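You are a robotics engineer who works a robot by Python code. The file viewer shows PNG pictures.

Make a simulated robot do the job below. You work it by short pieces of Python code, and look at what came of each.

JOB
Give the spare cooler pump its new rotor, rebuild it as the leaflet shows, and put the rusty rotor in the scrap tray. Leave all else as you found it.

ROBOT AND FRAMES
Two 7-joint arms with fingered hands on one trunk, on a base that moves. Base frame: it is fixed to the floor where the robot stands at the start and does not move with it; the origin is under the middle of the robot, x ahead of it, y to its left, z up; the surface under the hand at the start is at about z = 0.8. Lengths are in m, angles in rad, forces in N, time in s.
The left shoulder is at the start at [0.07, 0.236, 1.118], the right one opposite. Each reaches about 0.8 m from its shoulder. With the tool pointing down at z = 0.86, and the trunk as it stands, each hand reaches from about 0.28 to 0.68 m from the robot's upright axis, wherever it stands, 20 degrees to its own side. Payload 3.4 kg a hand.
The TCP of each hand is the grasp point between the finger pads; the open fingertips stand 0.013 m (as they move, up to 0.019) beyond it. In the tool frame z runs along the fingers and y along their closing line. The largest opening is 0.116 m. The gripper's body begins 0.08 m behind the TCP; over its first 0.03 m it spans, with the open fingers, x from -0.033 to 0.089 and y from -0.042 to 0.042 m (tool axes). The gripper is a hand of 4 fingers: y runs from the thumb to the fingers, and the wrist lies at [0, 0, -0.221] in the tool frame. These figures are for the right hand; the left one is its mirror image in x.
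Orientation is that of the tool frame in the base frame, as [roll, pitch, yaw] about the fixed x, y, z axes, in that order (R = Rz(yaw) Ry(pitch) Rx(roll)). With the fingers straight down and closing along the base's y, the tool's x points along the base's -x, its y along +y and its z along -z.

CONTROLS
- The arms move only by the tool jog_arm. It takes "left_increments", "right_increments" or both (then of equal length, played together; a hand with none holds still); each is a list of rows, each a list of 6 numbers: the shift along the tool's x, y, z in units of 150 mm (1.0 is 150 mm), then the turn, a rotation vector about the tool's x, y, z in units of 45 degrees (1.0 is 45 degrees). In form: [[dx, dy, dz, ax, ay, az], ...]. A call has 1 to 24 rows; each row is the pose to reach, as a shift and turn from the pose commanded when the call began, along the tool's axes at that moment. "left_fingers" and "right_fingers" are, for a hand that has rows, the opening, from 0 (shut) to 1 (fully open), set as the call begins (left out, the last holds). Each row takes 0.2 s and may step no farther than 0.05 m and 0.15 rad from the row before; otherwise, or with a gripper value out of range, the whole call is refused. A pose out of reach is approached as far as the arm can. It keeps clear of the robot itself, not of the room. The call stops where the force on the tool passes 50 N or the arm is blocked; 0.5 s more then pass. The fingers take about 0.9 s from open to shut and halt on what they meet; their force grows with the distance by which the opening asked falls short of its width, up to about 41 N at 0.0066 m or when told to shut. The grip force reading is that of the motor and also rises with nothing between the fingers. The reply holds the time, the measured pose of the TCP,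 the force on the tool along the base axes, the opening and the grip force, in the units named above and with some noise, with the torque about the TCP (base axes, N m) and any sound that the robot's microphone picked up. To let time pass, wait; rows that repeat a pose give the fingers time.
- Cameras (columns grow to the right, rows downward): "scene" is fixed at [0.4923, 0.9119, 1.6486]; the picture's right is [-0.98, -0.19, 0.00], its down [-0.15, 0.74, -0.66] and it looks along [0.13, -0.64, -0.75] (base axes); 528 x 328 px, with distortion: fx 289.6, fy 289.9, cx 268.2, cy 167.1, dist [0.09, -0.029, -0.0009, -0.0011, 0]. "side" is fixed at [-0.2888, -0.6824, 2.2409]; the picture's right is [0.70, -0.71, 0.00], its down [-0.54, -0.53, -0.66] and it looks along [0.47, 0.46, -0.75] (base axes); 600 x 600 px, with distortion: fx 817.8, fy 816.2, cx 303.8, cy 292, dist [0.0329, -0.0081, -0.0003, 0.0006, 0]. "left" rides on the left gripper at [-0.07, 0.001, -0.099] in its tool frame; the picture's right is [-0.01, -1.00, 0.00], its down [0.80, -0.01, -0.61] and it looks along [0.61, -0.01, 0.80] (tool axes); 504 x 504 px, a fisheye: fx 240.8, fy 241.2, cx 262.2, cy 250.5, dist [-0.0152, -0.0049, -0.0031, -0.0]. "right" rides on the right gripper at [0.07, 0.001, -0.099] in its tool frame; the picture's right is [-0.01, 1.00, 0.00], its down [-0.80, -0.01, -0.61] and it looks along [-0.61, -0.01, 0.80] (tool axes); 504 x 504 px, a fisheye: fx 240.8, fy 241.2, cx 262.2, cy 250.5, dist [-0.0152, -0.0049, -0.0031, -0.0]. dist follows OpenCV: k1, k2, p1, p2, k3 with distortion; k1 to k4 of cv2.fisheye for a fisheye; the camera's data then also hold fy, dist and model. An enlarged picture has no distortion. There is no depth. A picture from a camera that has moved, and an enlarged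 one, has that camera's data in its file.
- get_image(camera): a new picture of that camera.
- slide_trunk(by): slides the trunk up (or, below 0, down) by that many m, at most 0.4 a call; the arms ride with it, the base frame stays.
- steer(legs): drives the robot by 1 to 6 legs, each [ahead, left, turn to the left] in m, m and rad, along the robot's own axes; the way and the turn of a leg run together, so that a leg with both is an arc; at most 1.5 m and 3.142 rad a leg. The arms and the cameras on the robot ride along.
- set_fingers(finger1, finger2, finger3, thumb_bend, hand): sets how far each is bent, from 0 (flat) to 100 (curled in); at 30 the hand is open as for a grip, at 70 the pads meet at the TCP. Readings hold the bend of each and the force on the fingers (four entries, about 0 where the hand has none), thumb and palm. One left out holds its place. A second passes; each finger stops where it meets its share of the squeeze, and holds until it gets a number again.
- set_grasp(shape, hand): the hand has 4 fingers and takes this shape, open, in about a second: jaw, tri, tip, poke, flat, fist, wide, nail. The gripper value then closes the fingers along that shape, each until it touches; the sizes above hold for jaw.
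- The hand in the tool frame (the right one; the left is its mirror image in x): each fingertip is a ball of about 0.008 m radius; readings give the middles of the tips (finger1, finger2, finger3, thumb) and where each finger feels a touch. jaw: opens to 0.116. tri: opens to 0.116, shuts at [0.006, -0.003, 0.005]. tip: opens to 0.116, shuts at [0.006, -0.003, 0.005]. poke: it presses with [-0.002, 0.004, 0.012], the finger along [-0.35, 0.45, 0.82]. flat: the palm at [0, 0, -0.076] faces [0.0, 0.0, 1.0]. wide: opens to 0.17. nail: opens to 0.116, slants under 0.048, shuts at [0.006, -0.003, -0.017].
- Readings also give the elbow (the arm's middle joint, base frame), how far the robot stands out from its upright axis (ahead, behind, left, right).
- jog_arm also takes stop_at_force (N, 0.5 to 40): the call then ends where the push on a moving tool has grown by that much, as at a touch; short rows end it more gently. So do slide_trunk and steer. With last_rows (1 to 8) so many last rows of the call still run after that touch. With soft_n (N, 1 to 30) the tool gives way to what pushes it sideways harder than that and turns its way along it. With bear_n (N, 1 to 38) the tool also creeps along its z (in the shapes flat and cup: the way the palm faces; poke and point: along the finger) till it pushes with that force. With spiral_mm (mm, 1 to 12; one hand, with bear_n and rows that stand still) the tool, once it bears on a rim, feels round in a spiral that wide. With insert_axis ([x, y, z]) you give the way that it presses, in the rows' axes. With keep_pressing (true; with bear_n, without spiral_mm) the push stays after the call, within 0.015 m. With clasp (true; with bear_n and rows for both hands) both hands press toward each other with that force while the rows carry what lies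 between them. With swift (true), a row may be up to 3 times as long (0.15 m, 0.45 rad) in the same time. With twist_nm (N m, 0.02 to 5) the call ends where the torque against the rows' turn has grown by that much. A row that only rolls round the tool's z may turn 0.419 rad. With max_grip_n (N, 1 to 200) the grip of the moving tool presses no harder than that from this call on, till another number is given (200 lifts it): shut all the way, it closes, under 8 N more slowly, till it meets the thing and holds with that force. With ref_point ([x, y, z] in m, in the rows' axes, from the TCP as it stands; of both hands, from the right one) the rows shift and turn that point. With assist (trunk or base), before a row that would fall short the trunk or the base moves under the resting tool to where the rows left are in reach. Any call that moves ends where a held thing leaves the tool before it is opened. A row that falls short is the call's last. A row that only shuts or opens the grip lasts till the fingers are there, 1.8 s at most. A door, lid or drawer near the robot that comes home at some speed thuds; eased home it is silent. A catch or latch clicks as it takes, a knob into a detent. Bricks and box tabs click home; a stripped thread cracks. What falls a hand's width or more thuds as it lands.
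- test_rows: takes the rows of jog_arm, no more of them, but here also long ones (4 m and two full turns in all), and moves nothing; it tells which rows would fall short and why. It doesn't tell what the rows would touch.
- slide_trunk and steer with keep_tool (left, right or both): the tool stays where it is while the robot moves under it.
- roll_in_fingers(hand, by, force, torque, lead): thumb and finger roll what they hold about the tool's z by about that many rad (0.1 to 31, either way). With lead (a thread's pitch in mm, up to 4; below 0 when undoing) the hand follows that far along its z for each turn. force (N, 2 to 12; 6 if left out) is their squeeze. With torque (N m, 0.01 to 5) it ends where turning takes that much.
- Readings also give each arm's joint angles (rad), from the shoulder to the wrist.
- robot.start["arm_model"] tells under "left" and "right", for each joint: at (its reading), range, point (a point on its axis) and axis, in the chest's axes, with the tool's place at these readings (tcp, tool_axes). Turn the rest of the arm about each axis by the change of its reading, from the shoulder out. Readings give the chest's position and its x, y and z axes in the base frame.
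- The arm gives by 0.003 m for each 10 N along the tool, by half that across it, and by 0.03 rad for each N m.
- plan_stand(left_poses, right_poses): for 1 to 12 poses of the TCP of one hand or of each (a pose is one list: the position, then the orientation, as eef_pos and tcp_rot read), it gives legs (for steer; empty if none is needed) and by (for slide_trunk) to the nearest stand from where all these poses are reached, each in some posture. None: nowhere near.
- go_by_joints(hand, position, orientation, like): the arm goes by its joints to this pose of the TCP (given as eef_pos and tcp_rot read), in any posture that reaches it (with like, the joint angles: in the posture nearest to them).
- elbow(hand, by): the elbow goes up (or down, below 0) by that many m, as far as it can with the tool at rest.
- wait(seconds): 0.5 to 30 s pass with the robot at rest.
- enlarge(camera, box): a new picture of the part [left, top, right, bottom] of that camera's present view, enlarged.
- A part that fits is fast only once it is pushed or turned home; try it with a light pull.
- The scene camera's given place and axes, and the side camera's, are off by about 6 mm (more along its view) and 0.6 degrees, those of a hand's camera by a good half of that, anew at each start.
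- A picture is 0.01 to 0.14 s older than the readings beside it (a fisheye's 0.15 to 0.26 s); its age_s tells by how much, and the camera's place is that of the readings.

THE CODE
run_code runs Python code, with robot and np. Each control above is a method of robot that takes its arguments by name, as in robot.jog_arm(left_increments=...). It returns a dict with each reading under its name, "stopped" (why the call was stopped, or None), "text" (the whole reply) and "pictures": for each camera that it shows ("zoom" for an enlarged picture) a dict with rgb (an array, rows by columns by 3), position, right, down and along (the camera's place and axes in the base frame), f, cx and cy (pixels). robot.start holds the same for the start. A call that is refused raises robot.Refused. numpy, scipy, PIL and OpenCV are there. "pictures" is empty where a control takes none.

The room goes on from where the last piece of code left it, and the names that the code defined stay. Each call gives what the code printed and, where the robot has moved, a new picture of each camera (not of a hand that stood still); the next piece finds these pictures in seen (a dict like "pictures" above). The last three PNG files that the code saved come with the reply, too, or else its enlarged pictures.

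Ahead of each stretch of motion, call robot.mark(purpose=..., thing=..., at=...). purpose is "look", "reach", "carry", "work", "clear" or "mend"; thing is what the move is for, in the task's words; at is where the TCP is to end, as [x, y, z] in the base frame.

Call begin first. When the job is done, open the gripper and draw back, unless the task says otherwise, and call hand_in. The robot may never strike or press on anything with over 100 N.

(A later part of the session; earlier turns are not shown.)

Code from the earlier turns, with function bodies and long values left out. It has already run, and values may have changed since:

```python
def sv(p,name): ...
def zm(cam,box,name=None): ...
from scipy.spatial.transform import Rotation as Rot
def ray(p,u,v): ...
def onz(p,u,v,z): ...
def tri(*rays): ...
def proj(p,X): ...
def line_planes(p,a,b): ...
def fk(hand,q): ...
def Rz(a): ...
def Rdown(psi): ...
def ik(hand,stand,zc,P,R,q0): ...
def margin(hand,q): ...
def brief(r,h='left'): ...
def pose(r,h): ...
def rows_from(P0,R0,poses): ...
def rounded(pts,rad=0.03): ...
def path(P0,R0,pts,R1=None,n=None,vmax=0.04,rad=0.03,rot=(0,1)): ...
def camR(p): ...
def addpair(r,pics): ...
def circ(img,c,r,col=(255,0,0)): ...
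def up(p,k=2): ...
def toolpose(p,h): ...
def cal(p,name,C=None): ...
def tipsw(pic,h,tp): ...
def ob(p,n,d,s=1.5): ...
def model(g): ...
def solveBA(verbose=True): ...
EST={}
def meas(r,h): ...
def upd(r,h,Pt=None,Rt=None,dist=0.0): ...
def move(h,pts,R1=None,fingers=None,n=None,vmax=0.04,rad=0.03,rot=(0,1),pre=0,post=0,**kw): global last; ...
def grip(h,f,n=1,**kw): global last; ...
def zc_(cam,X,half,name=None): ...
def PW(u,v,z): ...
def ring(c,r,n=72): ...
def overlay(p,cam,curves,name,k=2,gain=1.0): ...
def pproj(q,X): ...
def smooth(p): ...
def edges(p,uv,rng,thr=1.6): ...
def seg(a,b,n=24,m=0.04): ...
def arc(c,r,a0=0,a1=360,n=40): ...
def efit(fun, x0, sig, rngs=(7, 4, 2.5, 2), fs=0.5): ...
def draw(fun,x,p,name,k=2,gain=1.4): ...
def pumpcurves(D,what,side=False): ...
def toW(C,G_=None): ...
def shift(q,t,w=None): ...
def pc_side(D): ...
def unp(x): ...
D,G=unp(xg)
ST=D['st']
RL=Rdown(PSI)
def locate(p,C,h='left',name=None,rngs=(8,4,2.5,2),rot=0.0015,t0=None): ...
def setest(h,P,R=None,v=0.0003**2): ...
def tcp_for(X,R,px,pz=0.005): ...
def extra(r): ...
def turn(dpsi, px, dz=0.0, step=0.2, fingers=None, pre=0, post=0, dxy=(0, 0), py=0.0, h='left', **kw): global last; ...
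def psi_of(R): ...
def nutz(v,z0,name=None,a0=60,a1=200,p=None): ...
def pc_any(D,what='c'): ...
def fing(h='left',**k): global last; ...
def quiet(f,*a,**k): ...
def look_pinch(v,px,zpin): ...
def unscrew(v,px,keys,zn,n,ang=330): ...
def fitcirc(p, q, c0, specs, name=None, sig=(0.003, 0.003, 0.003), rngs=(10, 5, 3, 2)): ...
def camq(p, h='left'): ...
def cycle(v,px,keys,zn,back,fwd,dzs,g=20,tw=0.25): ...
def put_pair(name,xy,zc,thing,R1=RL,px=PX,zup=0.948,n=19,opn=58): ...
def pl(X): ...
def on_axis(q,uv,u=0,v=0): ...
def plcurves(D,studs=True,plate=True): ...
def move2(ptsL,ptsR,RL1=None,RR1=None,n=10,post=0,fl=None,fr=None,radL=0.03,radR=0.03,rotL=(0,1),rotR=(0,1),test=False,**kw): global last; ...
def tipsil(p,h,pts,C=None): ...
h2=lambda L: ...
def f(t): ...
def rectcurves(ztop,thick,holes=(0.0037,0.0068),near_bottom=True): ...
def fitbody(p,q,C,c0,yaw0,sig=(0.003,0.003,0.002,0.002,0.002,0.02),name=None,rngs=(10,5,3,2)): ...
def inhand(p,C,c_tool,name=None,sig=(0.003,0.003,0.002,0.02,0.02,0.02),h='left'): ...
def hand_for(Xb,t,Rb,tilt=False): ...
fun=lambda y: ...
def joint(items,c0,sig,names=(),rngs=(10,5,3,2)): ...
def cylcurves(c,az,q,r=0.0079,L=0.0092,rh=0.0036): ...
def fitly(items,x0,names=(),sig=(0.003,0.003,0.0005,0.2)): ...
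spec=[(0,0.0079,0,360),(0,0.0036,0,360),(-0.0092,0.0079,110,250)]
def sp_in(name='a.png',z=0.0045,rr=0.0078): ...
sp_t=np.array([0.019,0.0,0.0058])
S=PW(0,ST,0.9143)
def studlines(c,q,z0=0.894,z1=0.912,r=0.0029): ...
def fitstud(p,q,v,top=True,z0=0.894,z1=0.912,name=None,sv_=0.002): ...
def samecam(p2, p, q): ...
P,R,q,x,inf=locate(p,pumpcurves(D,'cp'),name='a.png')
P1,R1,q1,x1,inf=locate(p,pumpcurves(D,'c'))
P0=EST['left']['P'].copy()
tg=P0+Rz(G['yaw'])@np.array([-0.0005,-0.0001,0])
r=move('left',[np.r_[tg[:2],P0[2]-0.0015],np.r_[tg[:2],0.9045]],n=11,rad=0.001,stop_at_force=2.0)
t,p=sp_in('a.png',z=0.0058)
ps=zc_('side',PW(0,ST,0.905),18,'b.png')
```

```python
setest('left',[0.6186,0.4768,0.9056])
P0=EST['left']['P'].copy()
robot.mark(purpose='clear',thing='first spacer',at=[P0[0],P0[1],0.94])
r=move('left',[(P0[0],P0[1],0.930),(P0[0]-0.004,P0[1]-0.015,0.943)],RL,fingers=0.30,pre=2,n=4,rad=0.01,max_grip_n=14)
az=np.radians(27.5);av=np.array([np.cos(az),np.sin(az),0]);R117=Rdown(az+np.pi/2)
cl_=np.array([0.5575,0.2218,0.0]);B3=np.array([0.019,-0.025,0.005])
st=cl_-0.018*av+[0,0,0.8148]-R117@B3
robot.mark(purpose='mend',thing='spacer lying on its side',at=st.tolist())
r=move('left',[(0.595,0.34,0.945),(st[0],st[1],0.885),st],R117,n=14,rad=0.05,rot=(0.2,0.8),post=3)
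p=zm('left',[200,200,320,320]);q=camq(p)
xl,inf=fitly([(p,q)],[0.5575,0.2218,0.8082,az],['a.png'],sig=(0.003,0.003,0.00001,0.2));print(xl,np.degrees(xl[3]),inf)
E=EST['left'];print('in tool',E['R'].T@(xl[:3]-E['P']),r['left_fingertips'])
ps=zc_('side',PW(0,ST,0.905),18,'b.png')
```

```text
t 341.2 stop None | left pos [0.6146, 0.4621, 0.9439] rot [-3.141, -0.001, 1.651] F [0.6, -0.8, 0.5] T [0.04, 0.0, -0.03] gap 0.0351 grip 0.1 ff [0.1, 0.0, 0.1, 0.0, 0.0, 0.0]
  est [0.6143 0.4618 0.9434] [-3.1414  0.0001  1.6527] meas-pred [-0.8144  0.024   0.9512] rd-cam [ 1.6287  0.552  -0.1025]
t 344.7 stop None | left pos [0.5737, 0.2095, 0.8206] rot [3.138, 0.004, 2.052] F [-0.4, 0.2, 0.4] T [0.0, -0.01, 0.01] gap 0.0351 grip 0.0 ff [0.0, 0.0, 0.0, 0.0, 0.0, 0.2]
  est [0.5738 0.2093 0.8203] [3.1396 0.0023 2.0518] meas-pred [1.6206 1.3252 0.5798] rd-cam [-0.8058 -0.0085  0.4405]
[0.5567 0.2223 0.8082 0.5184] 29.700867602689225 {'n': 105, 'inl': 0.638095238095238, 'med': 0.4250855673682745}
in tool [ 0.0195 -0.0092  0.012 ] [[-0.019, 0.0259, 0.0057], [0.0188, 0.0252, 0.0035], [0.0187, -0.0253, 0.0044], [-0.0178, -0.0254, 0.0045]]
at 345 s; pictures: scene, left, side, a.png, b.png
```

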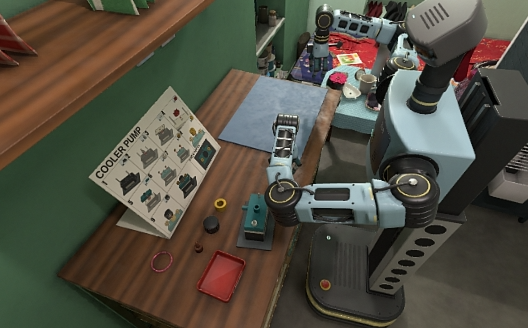

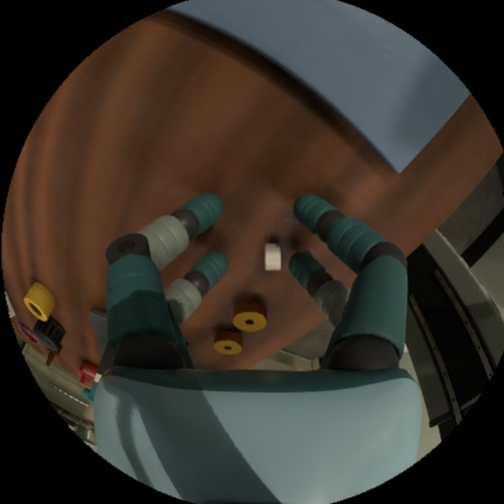

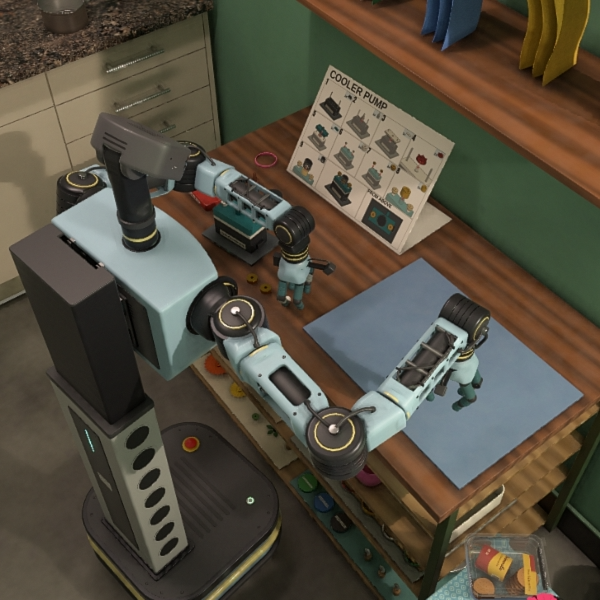

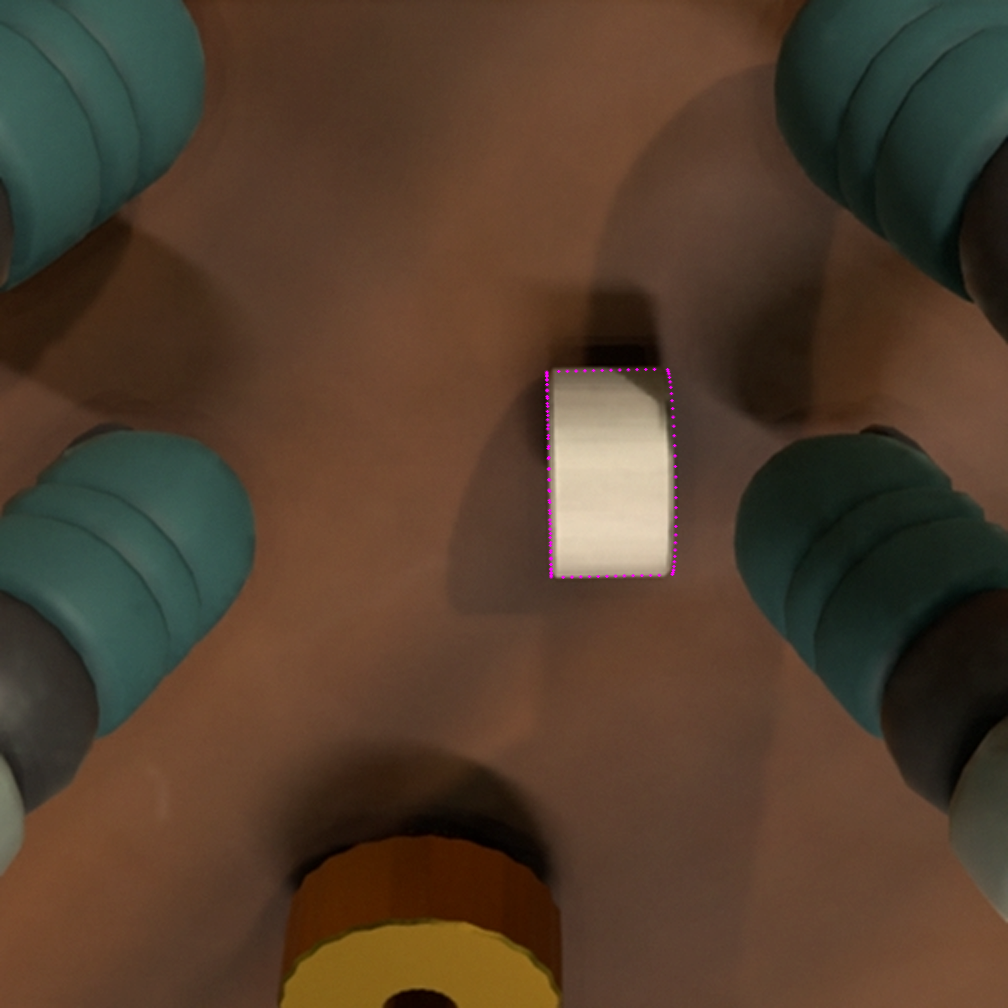

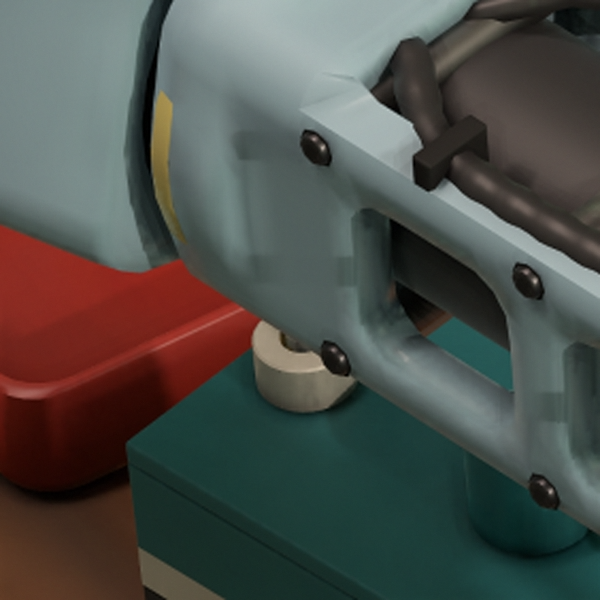

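```python
P0=EST['left']['P'].copy();xt=R117[:,0]
a1=P0+0.0035*av+0.0006*xt+[0,0,-0.001]; a2=a1+0.0105*av+[0,0,0.0035]
robot.mark(purpose='mend',thing='spacer lying on its side',at=a2.tolist())
r=move('left',[a1,a2],R117,n=7,rad=0.001,post=3)
p=zm('left',[190,190,330,330],'a.png');q=camq(p)
```

```text
t 346.8 stop None | left pos [0.5876, 0.215, 0.822] rot [3.138, 0.004, 2.052] F [-0.2, 0.3, -0.4] T [0.0, -0.01, 0.0] gap 0.0351 grip 0.0 ff [0.0, 0.1, 0.0, 0.1, 0.0, 0.0]
  est [0.5865 0.2157 0.8227] [3.1402 0.0017 2.0512] meas-pred [ 0.923  -1.265  -0.1453] rd-cam [ 1.3744 -0.056  -1.287 ]
at 347 s; pictures: scene, left, side, a.png
```

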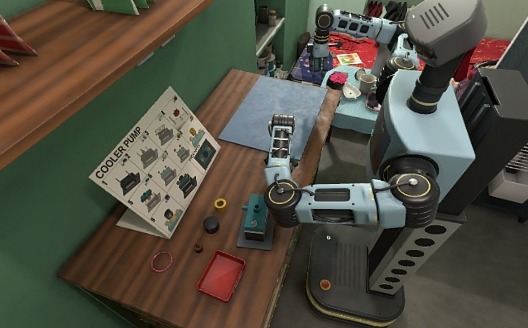

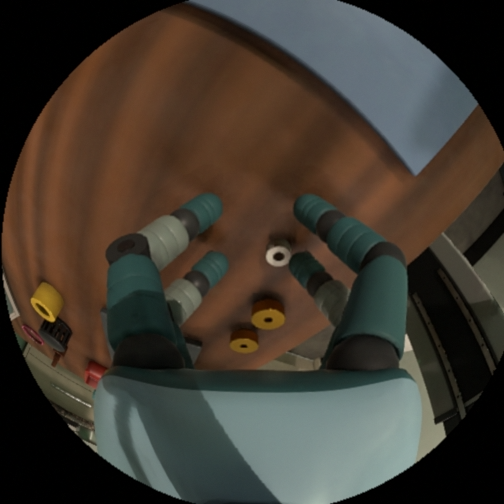

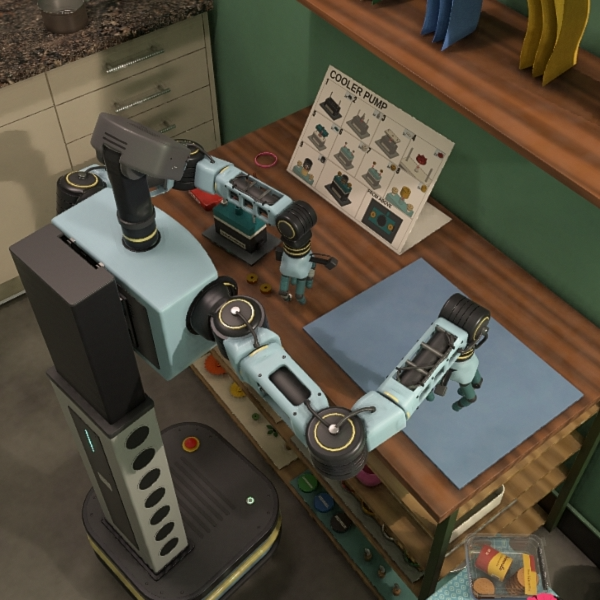

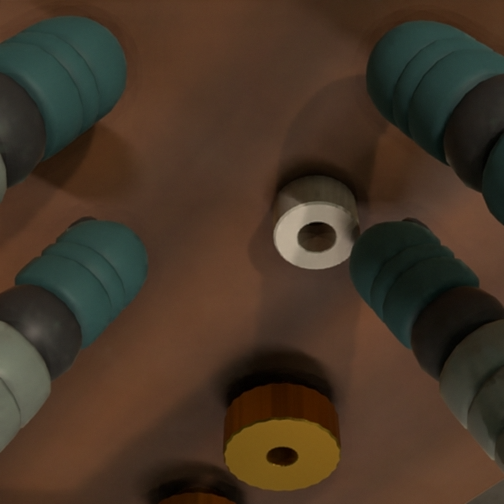

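```python
y,inf=fitcirc(p,q,EST['left']['P']+R117@np.array([0.019,-0.012,0.0134]),spec,'a.png',sig=(0.003,0.003,0.00001));print(y,inf)
tg=tcp_for((y[0],y[1],0),R117,0.019);tg[2]=0.8108
print(tg-EST['left']['P'])
if inf['inl']>0.65 and inf['n']>120:
    robot.mark(purpose='reach',thing='second white spacer',at=[tg[0],tg[1],0.814])
    r=move('left',[np.r_[tg[:2],0.8195],tg],R117,n=8,rad=0.004,stop_at_force=4.0,max_grip_n=30)
    t,p=sp_in('b.png',z=0.0052)
```

```text
[0.5655 0.2277 0.8093] {'n': 166, 'inl': 0.7168674698795181, 'med': 0.33870806019960564}
[-0.0122 -0.0048 -0.0119]
t 349.1 stop stopped in row 8 (left hand): the force on the tool changed by as much as was asked; the commanded pose now lies on the row's line, as far along as the tool got | left pos [0.5748, 0.2088, 0.8134] rot [-3.137, 0.002, 2.055] F [-0.3, 0.2, -0.1] T [-0.01, 0.0, 0.0] gap 0.0352 grip 0.1 ff [0.1, 0.0, 0.0, 0.1, 0.0, 0.1]
  >> ["stopped in row 8 (left hand): the force on the tool changed by as much as was asked; the commanded pose now lies on the row's line, as far along as the tool got"]
  est [0.5743 0.2097 0.8142] [-3.1399  0.0006  2.0521] meas-pred [ 0.0771 -1.1437  3.3891] rd-cam [ 0.9267 -1.7885 -1.5782]
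in hand [0.0192 0.0006 0.0052] {'n': 102, 'inl': 0.9019607843137255, 'med': 0.2196607281481775} [0.5739 0.2106 0.815 ]
at 349 s; pictures: scene, left, side, a.png, b.png
```

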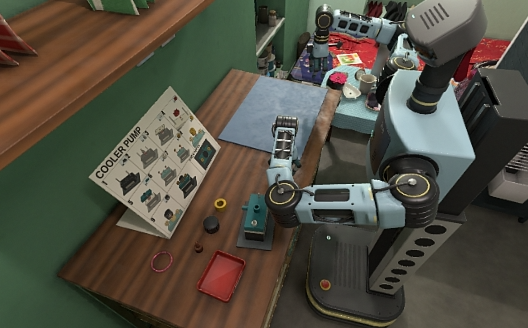

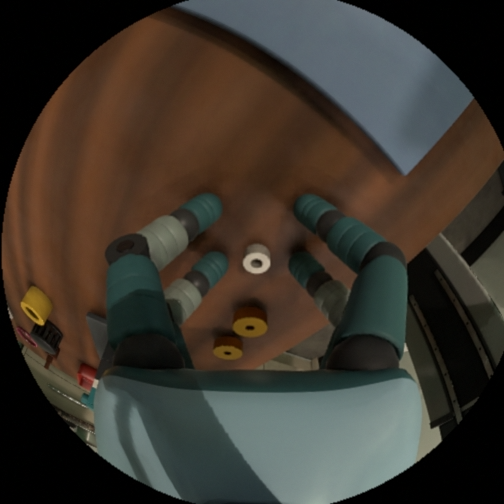

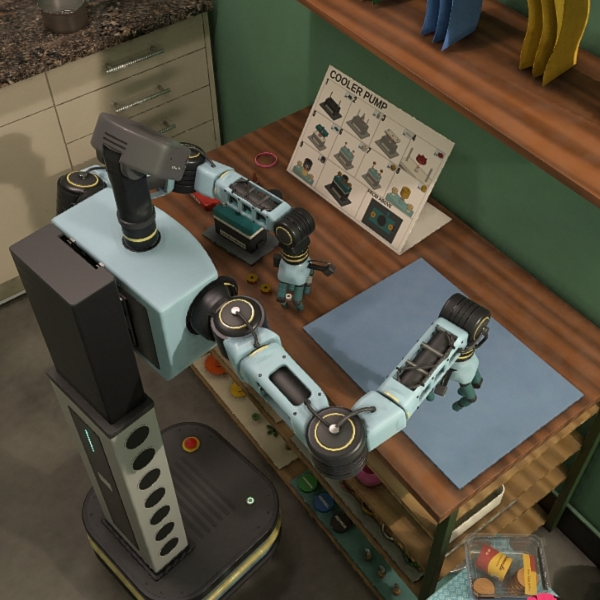

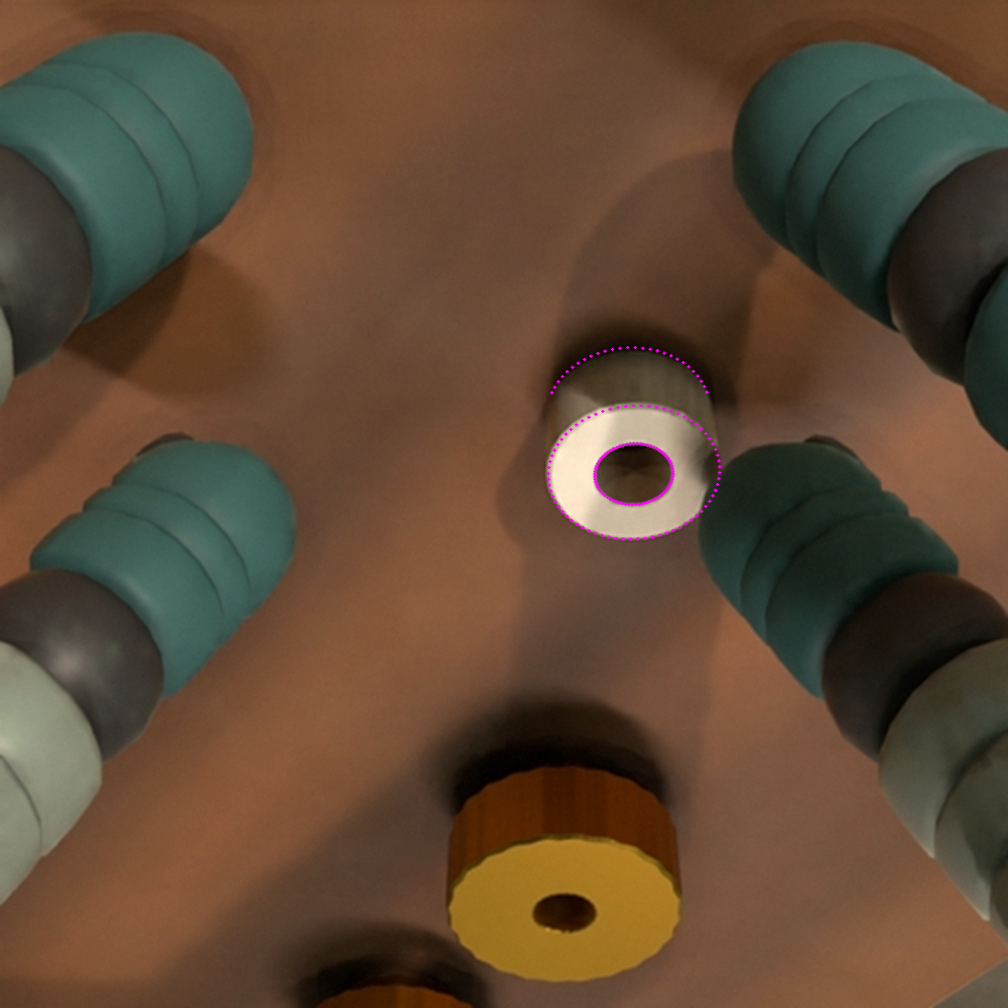

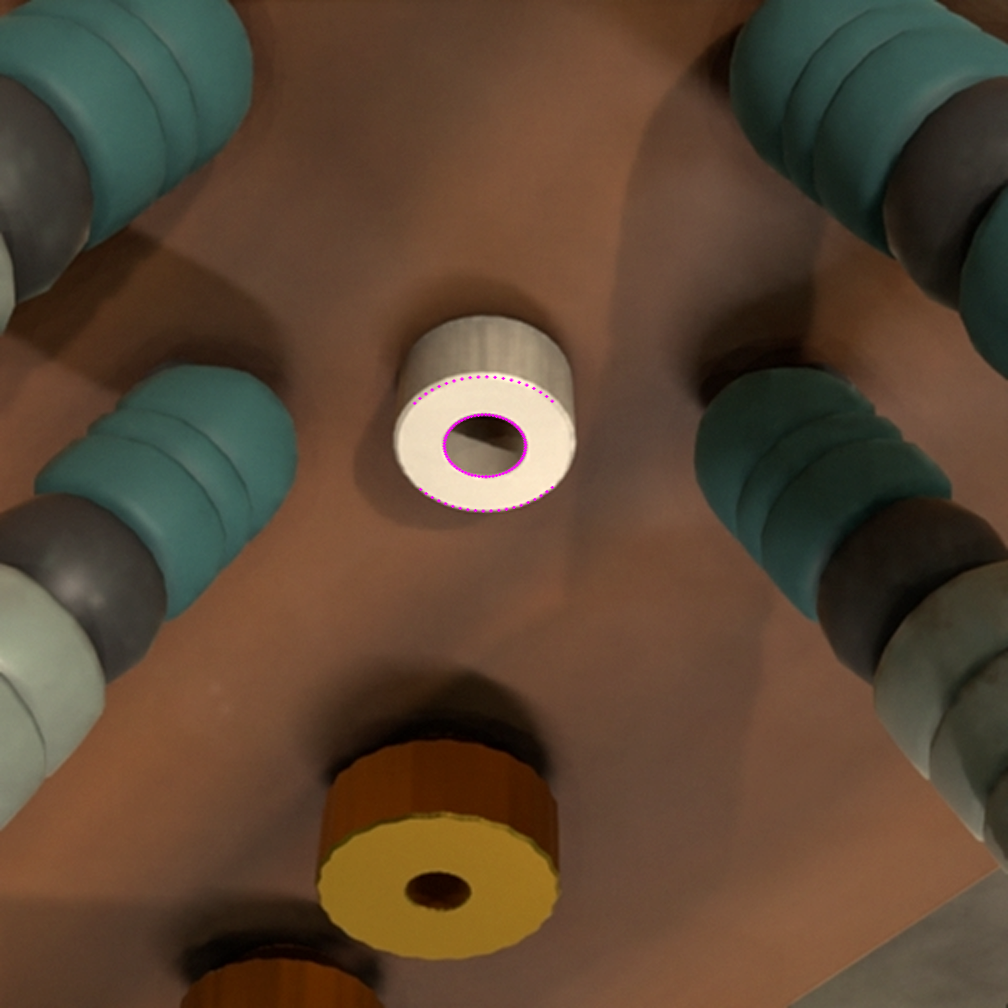

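```python
r=robot.jog_arm(left_increments=[[0,0,0.0006/0.15,0,0,0]]);brief(r)
r=fing(finger2=72,finger3=72)
t,p=sp_in('a.png',z=0.0052)
if min(r['left_bend'][1:3])>=65:
    P0=EST['left']['P'].copy();P0[2]=0.8138;setest('left',P0)
    robot.mark(purpose='carry',thing='second spacer onto the right stud',at=[0.627,0.382,0.906])
    r=move('left',[P0+[0,0,0.007]],n=3,post=2,max_grip_n=14)
    print(r['left_bend'],r['left_fingertips'],r['left_touch'])
    t,p=sp_in('b.png',z=0.0058)
```

```text
t 349.8 stop None | left pos [0.5752, 0.2089, 0.8133] rot [-3.137, 0.002, 2.055] F [0.1, -0.3, 1.9] T [-0.01, -0.01, -0.01] gap 0.0351 grip 0.0 ff [1.1, 0.0, 0.0, 0.0, 0.0, 0.0]
  fing t 350.9 bend [58.0, 65.0, 67.0, 58.0] ff [0.0, 11.1, 6.5, 0.1, 0.1, 0.0] F [2.3, 1.0, 4.8] tips [[-0.0186, 0.0263, 0.0051], [0.0192, 0.0149, 0.0057], [0.0184, -0.0126, 0.0051], [-0.0178, -0.0254, 0.0045]] touch [None, [0.0185, 0.0122, 0.0106], [0.0191, -0.005, 0.0064], None] None
in hand [0.0182 0.001  0.0052] {'n': 112, 'inl': 0.8214285714285714, 'med': 0.29301512115794204} [0.5734 0.2111 0.8163]
t 352.0 stop None | left pos [0.5742, 0.2109, 0.82] rot [-3.14, -0.001, 2.054] F [0.0, -0.1, 0.8] T [-0.06, 0.01, 0.03] gap 0.0358 grip 5.2 ff [0.0, 4.5, 5.0, 0.0, 0.1, 0.1]
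  est [0.5742 0.2101 0.8207] [-3.1398  0.0001  2.0526] meas-pred [-0.4042  1.4727 -0.4056] rd-cam [ 0.5352 -0.5338 -0.7887]
[58.0, 64.0, 68.0, 58.0] [[-0.0186, 0.0263, 0.0051], [0.0194, 0.0159, 0.0064], [0.0198, -0.0099, 0.0055], [-0.0178, -0.0254, 0.0045]] [None, [0.0179, 0.0102, 0.0088], [0.02, -0.0038, 0.0057], None]
in hand [0.0178 0.0011 0.0058] {'n': 56, 'inl': 0.6785714285714286, 'med': 0.5757850808750906} [0.5737 0.2114 0.8208]
at 352 s; pictures: scene, left, side, a.png, b.png
```

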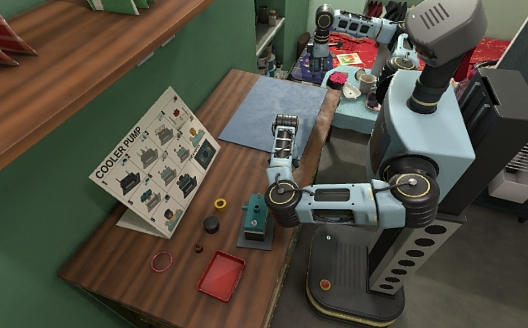

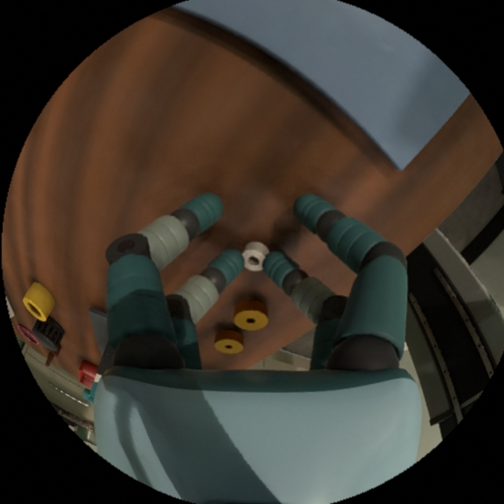

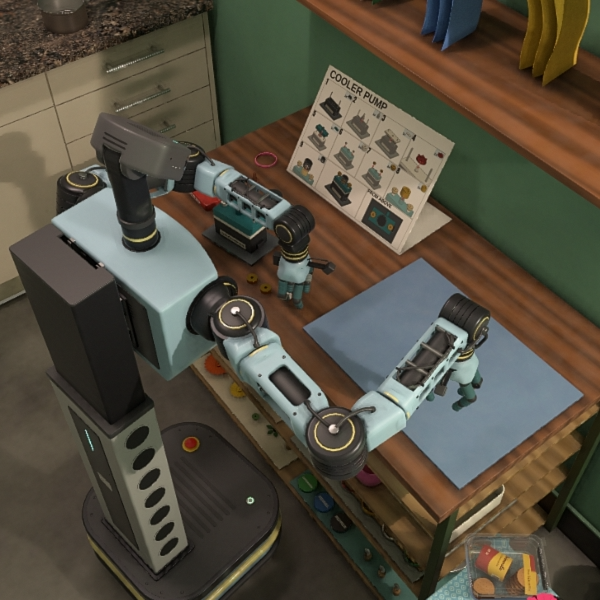

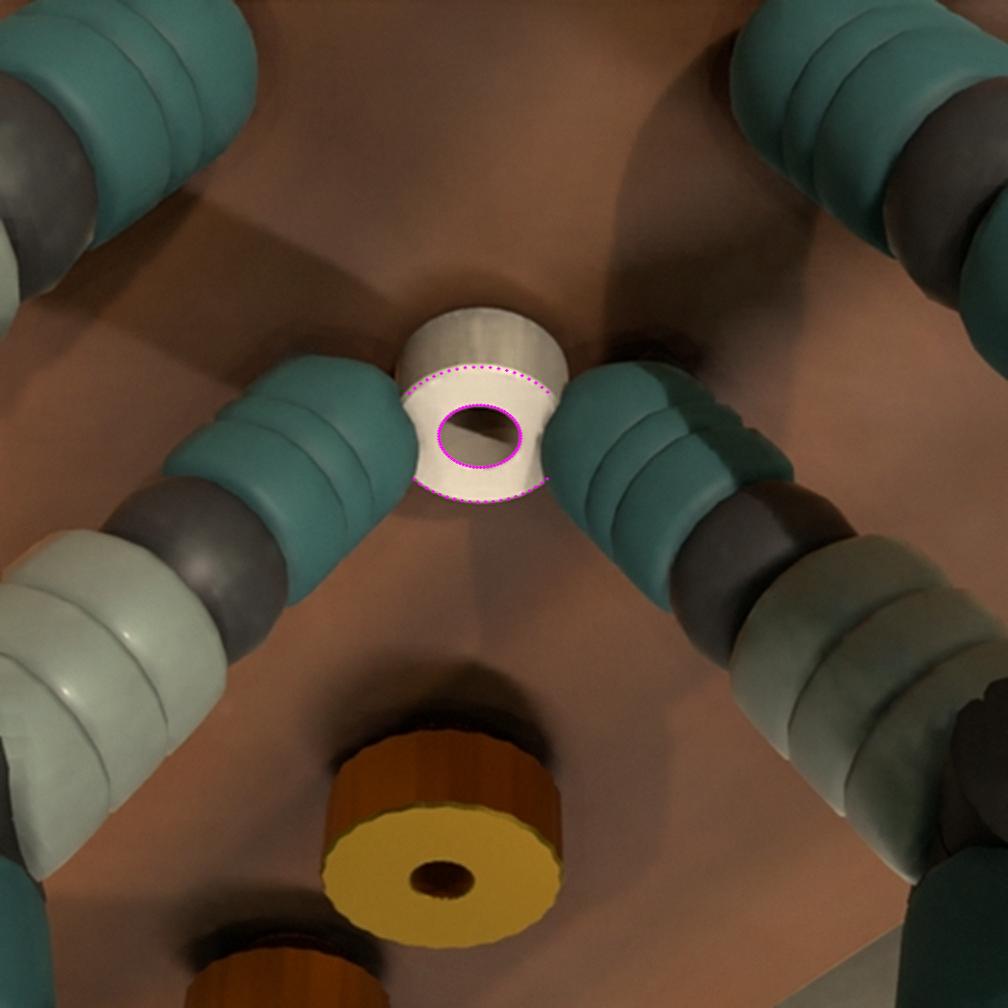

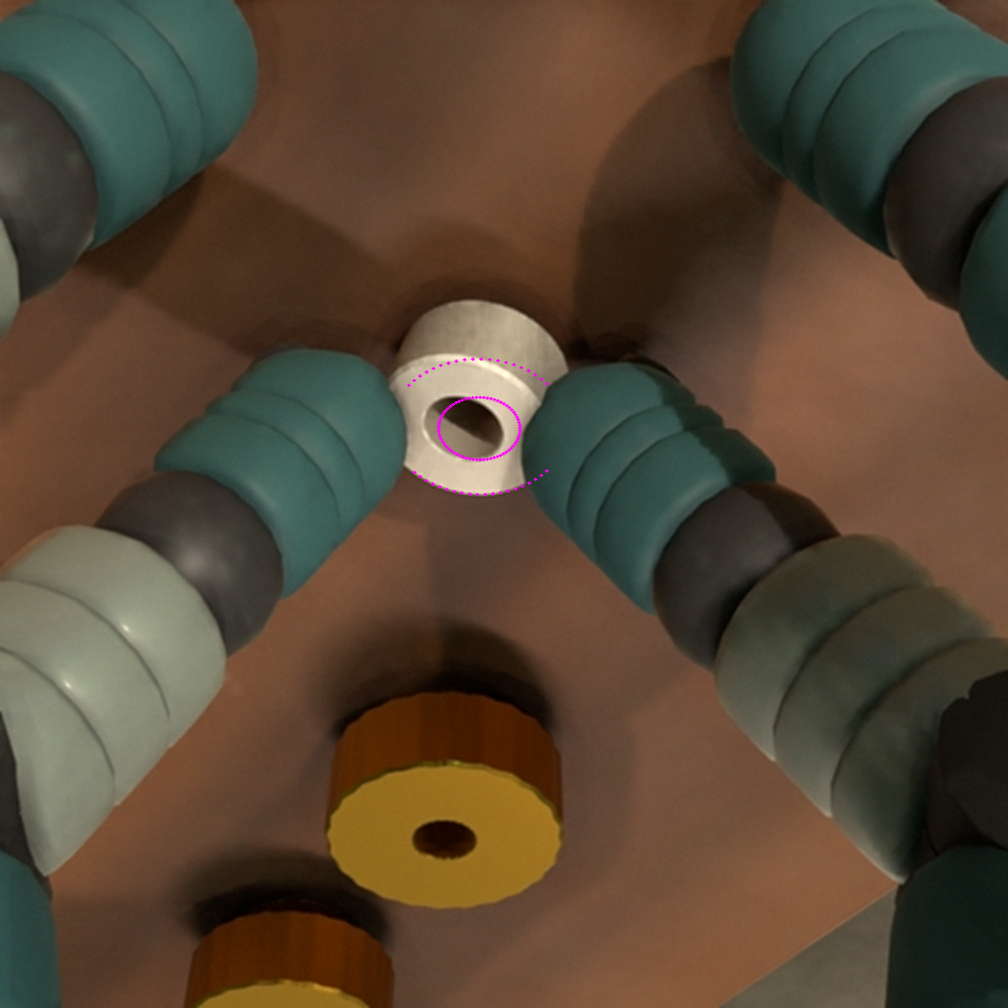

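```python
P0=EST['left']['P'].copy()
robot.mark(purpose='mend',thing='second spacer, tilted in the pinch',at=[P0[0],P0[1],0.8155])
r=move('left',[np.r_[P0[:2],0.8155]],n=3,stop_at_force=2.0,max_grip_n=12)
r=fing(finger2=62,finger3=62)
t,p=sp_in('a.png',z=0.006)
```

```text
t 353.5 stop stopped in row 3 (left hand): the force on the tool changed by as much as was asked; the commanded pose now lies on the row's line, as far along as the tool got | left pos [0.5733, 0.21, 0.8172] rot [-3.14, -0.001, 2.054] F [-0.5, 0.0, 1.0] T [0.03, 0.02, -0.03] gap 0.0358 grip 5.1 ff [0.0, 4.7, 5.6, 0.0, 0.0, 0.0]
  >> ["stopped in row 3 (left hand): the force on the tool changed by as much as was asked; the commanded pose now lies on the row's line, as far along as the tool got"]
  est [0.5734 0.2096 0.8173] [-3.1396 -0.0002  2.053 ] meas-pred [-0.8554 -0.4676  1.8021] rd-cam [-0.1339  0.7136 -0.2043]
  fing t 354.5 bend [58.0, 62.0, 62.0, 58.0] ff [0.0, 0.0, 0.1, 0.0, 0.0, 0.0] F [0.5, -0.4, 0.2] tips [[-0.0186, 0.0263, 0.0051], [0.0189, 0.0193, 0.0053], [0.0183, -0.0189, 0.0051], [-0.0178, -0.0254, 0.0045]] touch None None
in hand [0.018  0.0021 0.006 ] {'n': 112, 'inl': 0.8571428571428571, 'med': 0.32883927794459483} [0.574  0.2102 0.8169]
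at 355 s; pictures: scene, left, side, a.png
```

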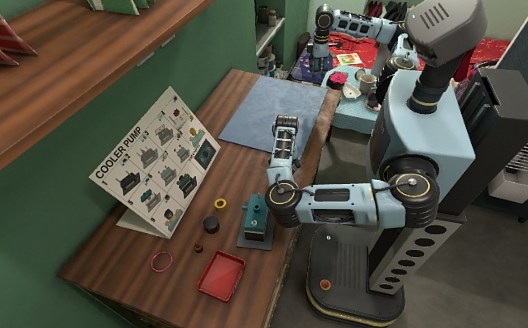

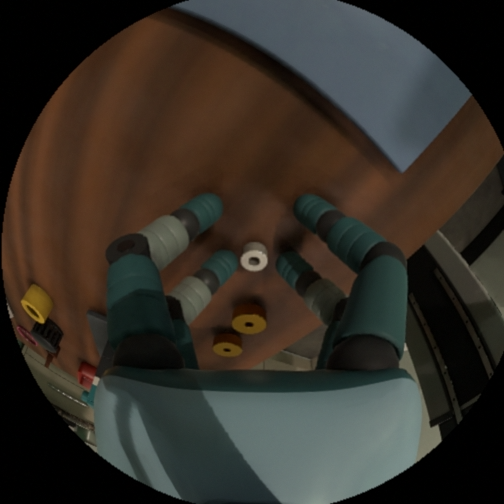

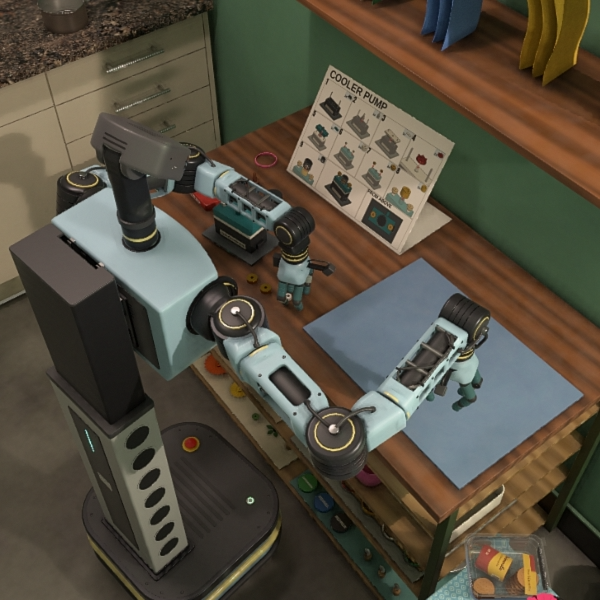

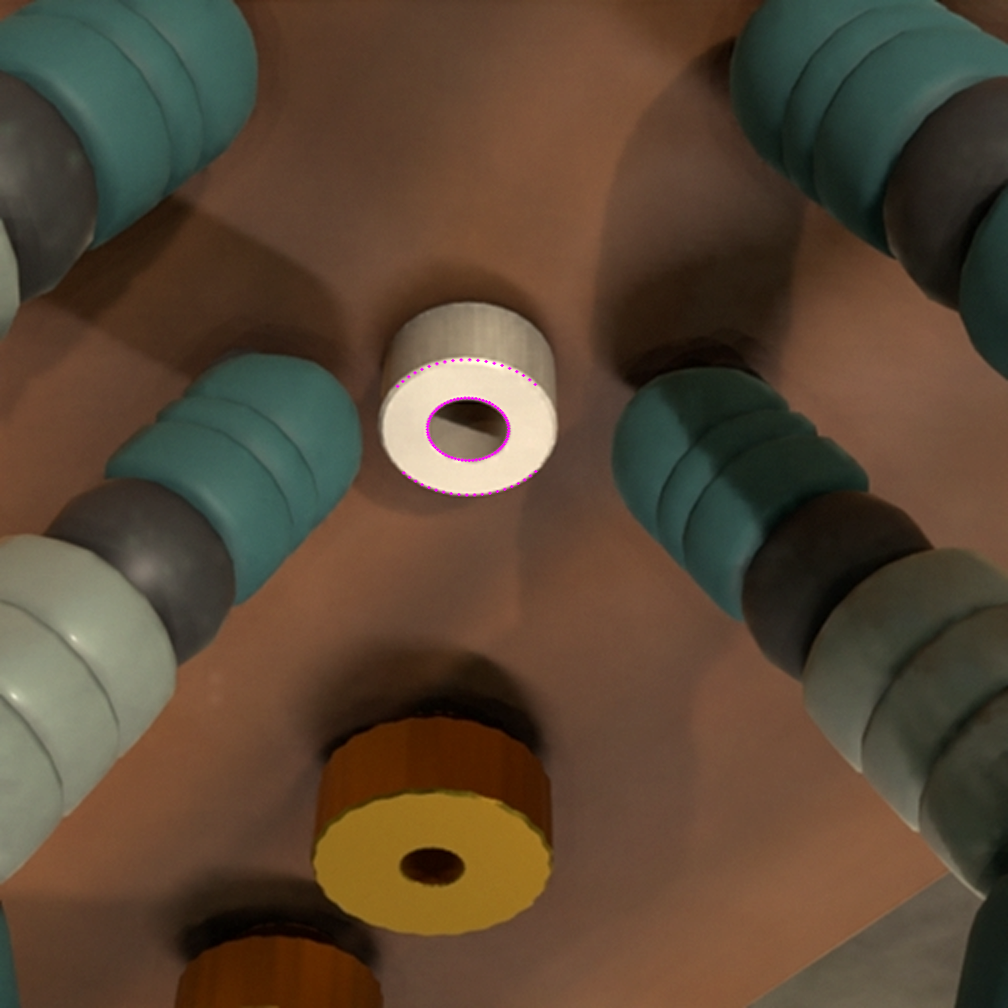

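```python
E=EST['left'];P0=E['P'].copy()
tg=P0+E['R']@np.array([0.0004,0.0015,0])
robot.mark(purpose='reach',thing='second white spacer',at=[tg[0],tg[1],0.814])
r=move('left',[np.r_[tg[:2],0.8158],np.r_[tg[:2],0.812]],n=6,rad=0.001,stop_at_force=2.5,max_grip_n=13)
print(r['left_touch'],r['left_fingertips'])
t,p=sp_in('a.png',z=0.0049)
```

```text
t 356.2 stop stopped in row 6 (left hand): the force on the tool changed by as much as was asked; the commanded pose now lies on the row's line, as far along as the tool got | left pos [0.5747, 0.2103, 0.8148] rot [-3.137, -0.002, 2.054] F [0.0, -0.3, 0.0] T [0.0, 0.0, 0.03] gap 0.0358 grip 0.0 ff [0.1, 0.0, 0.0, 0.0, 0.0, 0.0]
  >> ["stopped in row 6 (left hand): the force on the tool changed by as much as was asked; the commanded pose now lies on the row's line, as far along as the tool got"]
  est [0.5741 0.2112 0.8145] [-3.1389 -0.001   2.0533] meas-pred [-0.4173  0.5447  2.5042] rd-cam [ 1.2138 -1.8758  0.5916]
Traceback (most recent call last):
  File "code121", line 5, in <module>
    print(r['left_touch'],r['left_fingertips'])
          ~^^^^^^^^^^^^^^
KeyError: 'left_touch'
at 356 s; pictures: scene, side
```

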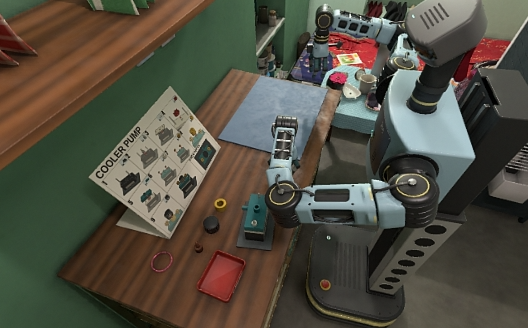

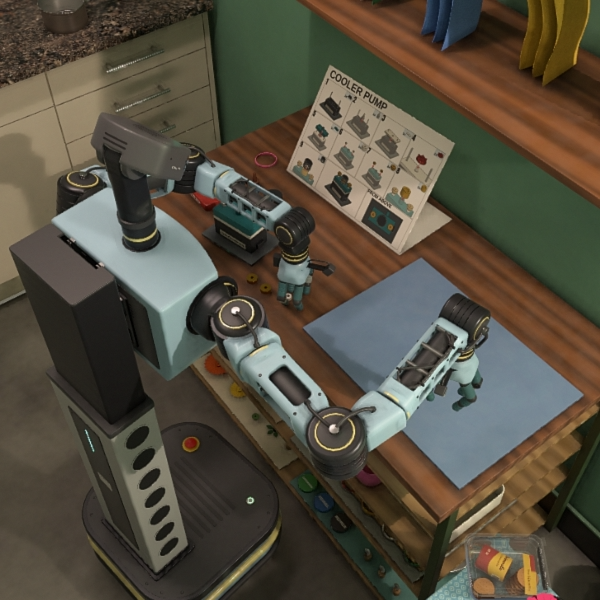

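```python
t,p=sp_in('b.png',z=0.0052)
r=fing(finger2=68,finger3=68)
t,p=sp_in('a.png',z=0.0052)
```

```text
in hand [0.019  0.0001 0.0052] {'n': 104, 'inl': 0.8846153846153846, 'med': 0.21750337875704528} [0.5735 0.2122 0.8142]
  fing t 357.4 bend [58.0, 65.0, 67.0, 58.0] ff [0.0, 4.5, 3.7, 0.0, 0.0, 0.1] F [-0.4, 0.1, 1.5] tips [[-0.0186, 0.0263, 0.0051], [0.0192, 0.0142, 0.0057], [0.0185, -0.0131, 0.0045], [-0.0178, -0.0254, 0.0045]] touch [None, [0.0182, 0.0106, 0.0077], [0.0187, -0.0075, 0.0066], None] None
in hand [0.0179 0.0005 0.0052] {'n': 112, 'inl': 0.8214285714285714, 'med': 0.33203666829228395} [0.5737 0.2117 0.8159]
at 357 s; pictures: scene, side, b.png, a.png
```

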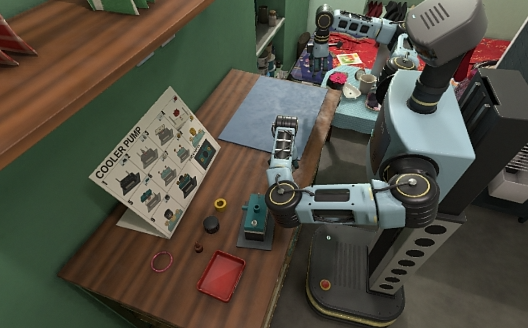

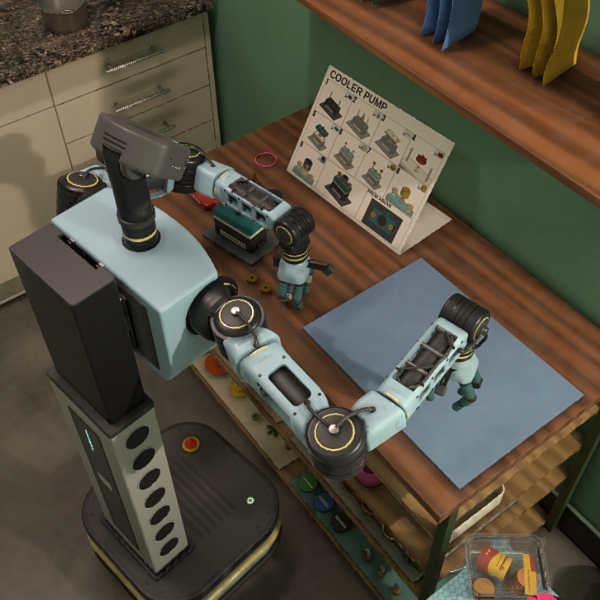

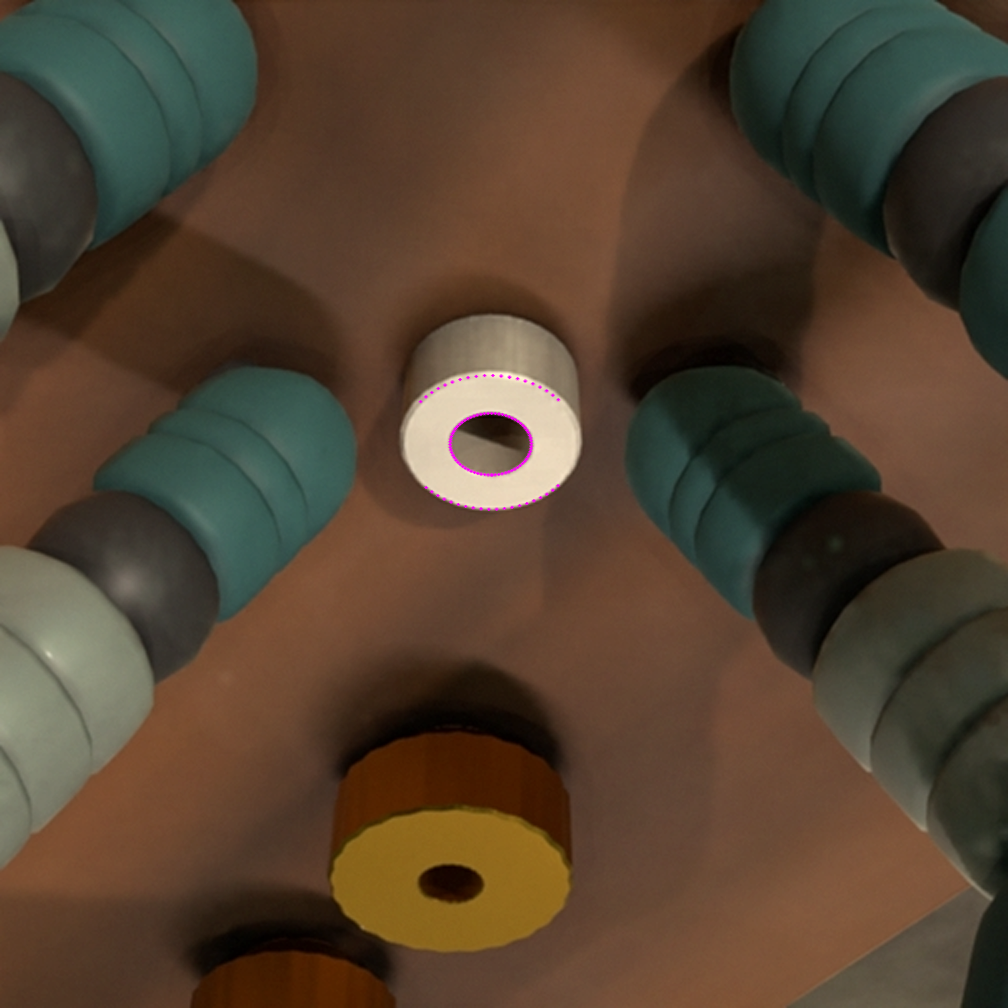

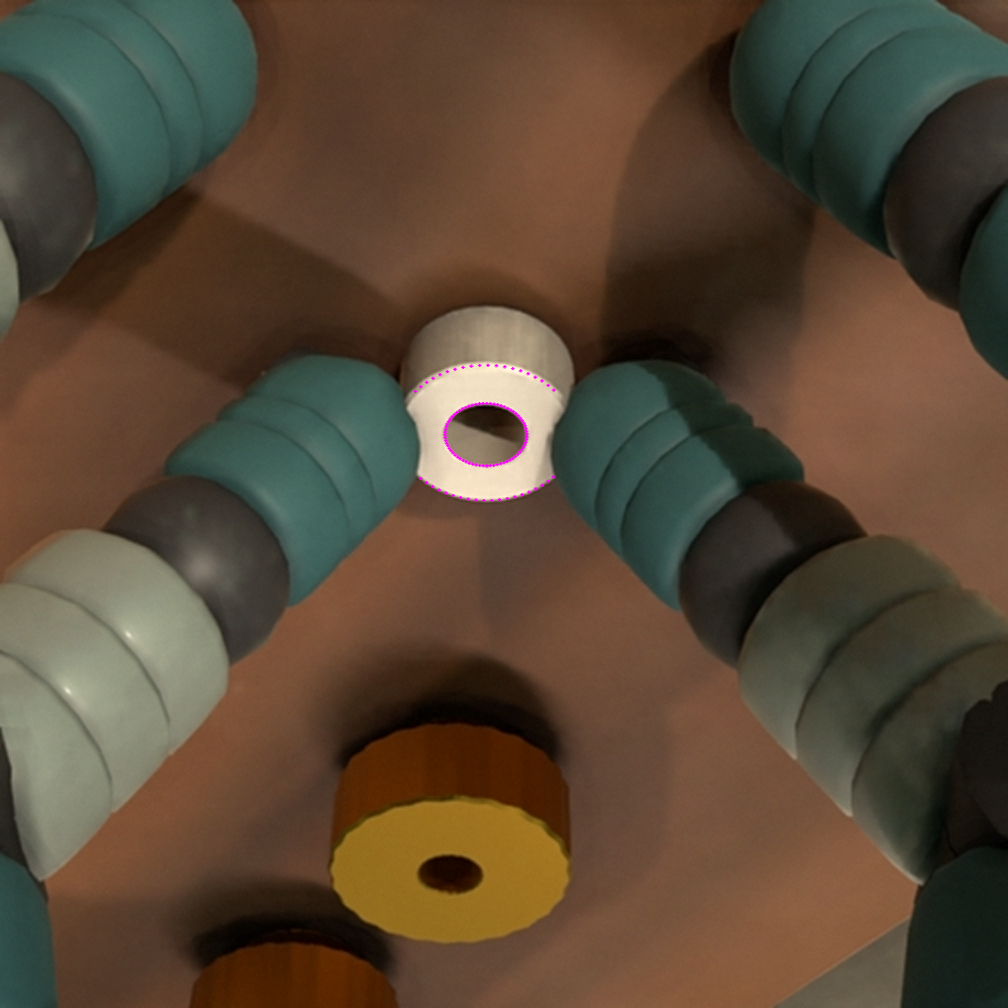

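```python
P0=EST['left']['P'].copy()
robot.mark(purpose='carry',thing='second spacer onto the right stud',at=[0.627,0.382,0.906])
r=move('left',[P0+[0,0,0.007]],n=3,post=2,max_grip_n=10)
print(r['left_bend'],r['left_fingertips'],r.get('left_touch'))
t,p=sp_in('a.png',z=0.0058)
r=robot.wait(seconds=1.5);print(r['left_finger forces'],r['left_fingertips'],r.get('left_touch'))
t,p=sp_in('b.png',z=0.0058)
```

```text
t 358.5 stop None | left pos [0.5755, 0.2111, 0.8209] rot [-3.137, -0.002, 2.054] F [0.3, -0.2, -0.1] T [-0.03, -0.01, 0.0] gap 0.0358 grip 2.7 ff [0.1, 3.1, 3.0, 0.0, 0.1, 0.0]
  est [0.5743 0.2112 0.8215] [-3.1384 -0.0012  2.0532] meas-pred [ 0.4631 -0.022  -0.0342] rd-cam [ 1.8876 -0.2318 -1.14  ]
[58.0, 65.0, 67.0, 58.0] [[-0.0186, 0.0263, 0.0051], [0.0188, 0.0145, 0.0063], [0.0187, -0.0126, 0.0052], [-0.0178, -0.0254, 0.0045]] [None, [0.019, 0.009, 0.0076], [0.0188, -0.0056, 0.0064], None]
in hand [0.0182 0.0008 0.0058] {'n': 106, 'inl': 0.7641509433962265, 'med': 0.45835314610143085} [0.5736 0.2113 0.822 ]
[0.0, 3.0, 2.9, 0.0, 0.0, 0.0] [[-0.0186, 0.0263, 0.0051], [0.0188, 0.0145, 0.0063], [0.0187, -0.0126, 0.0052], [-0.0178, -0.0254, 0.0045]] [None, [0.0187, 0.0086, 0.0067], [0.0191, -0.0057, 0.0066], None]
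in hand [0.0182 0.0008 0.0058] {'n': 105, 'inl': 0.7619047619047619, 'med': 0.4640559432278285} [0.5736 0.2113 0.822 ]
at 360 s; pictures: scene, left, side, a.png, b.png
```

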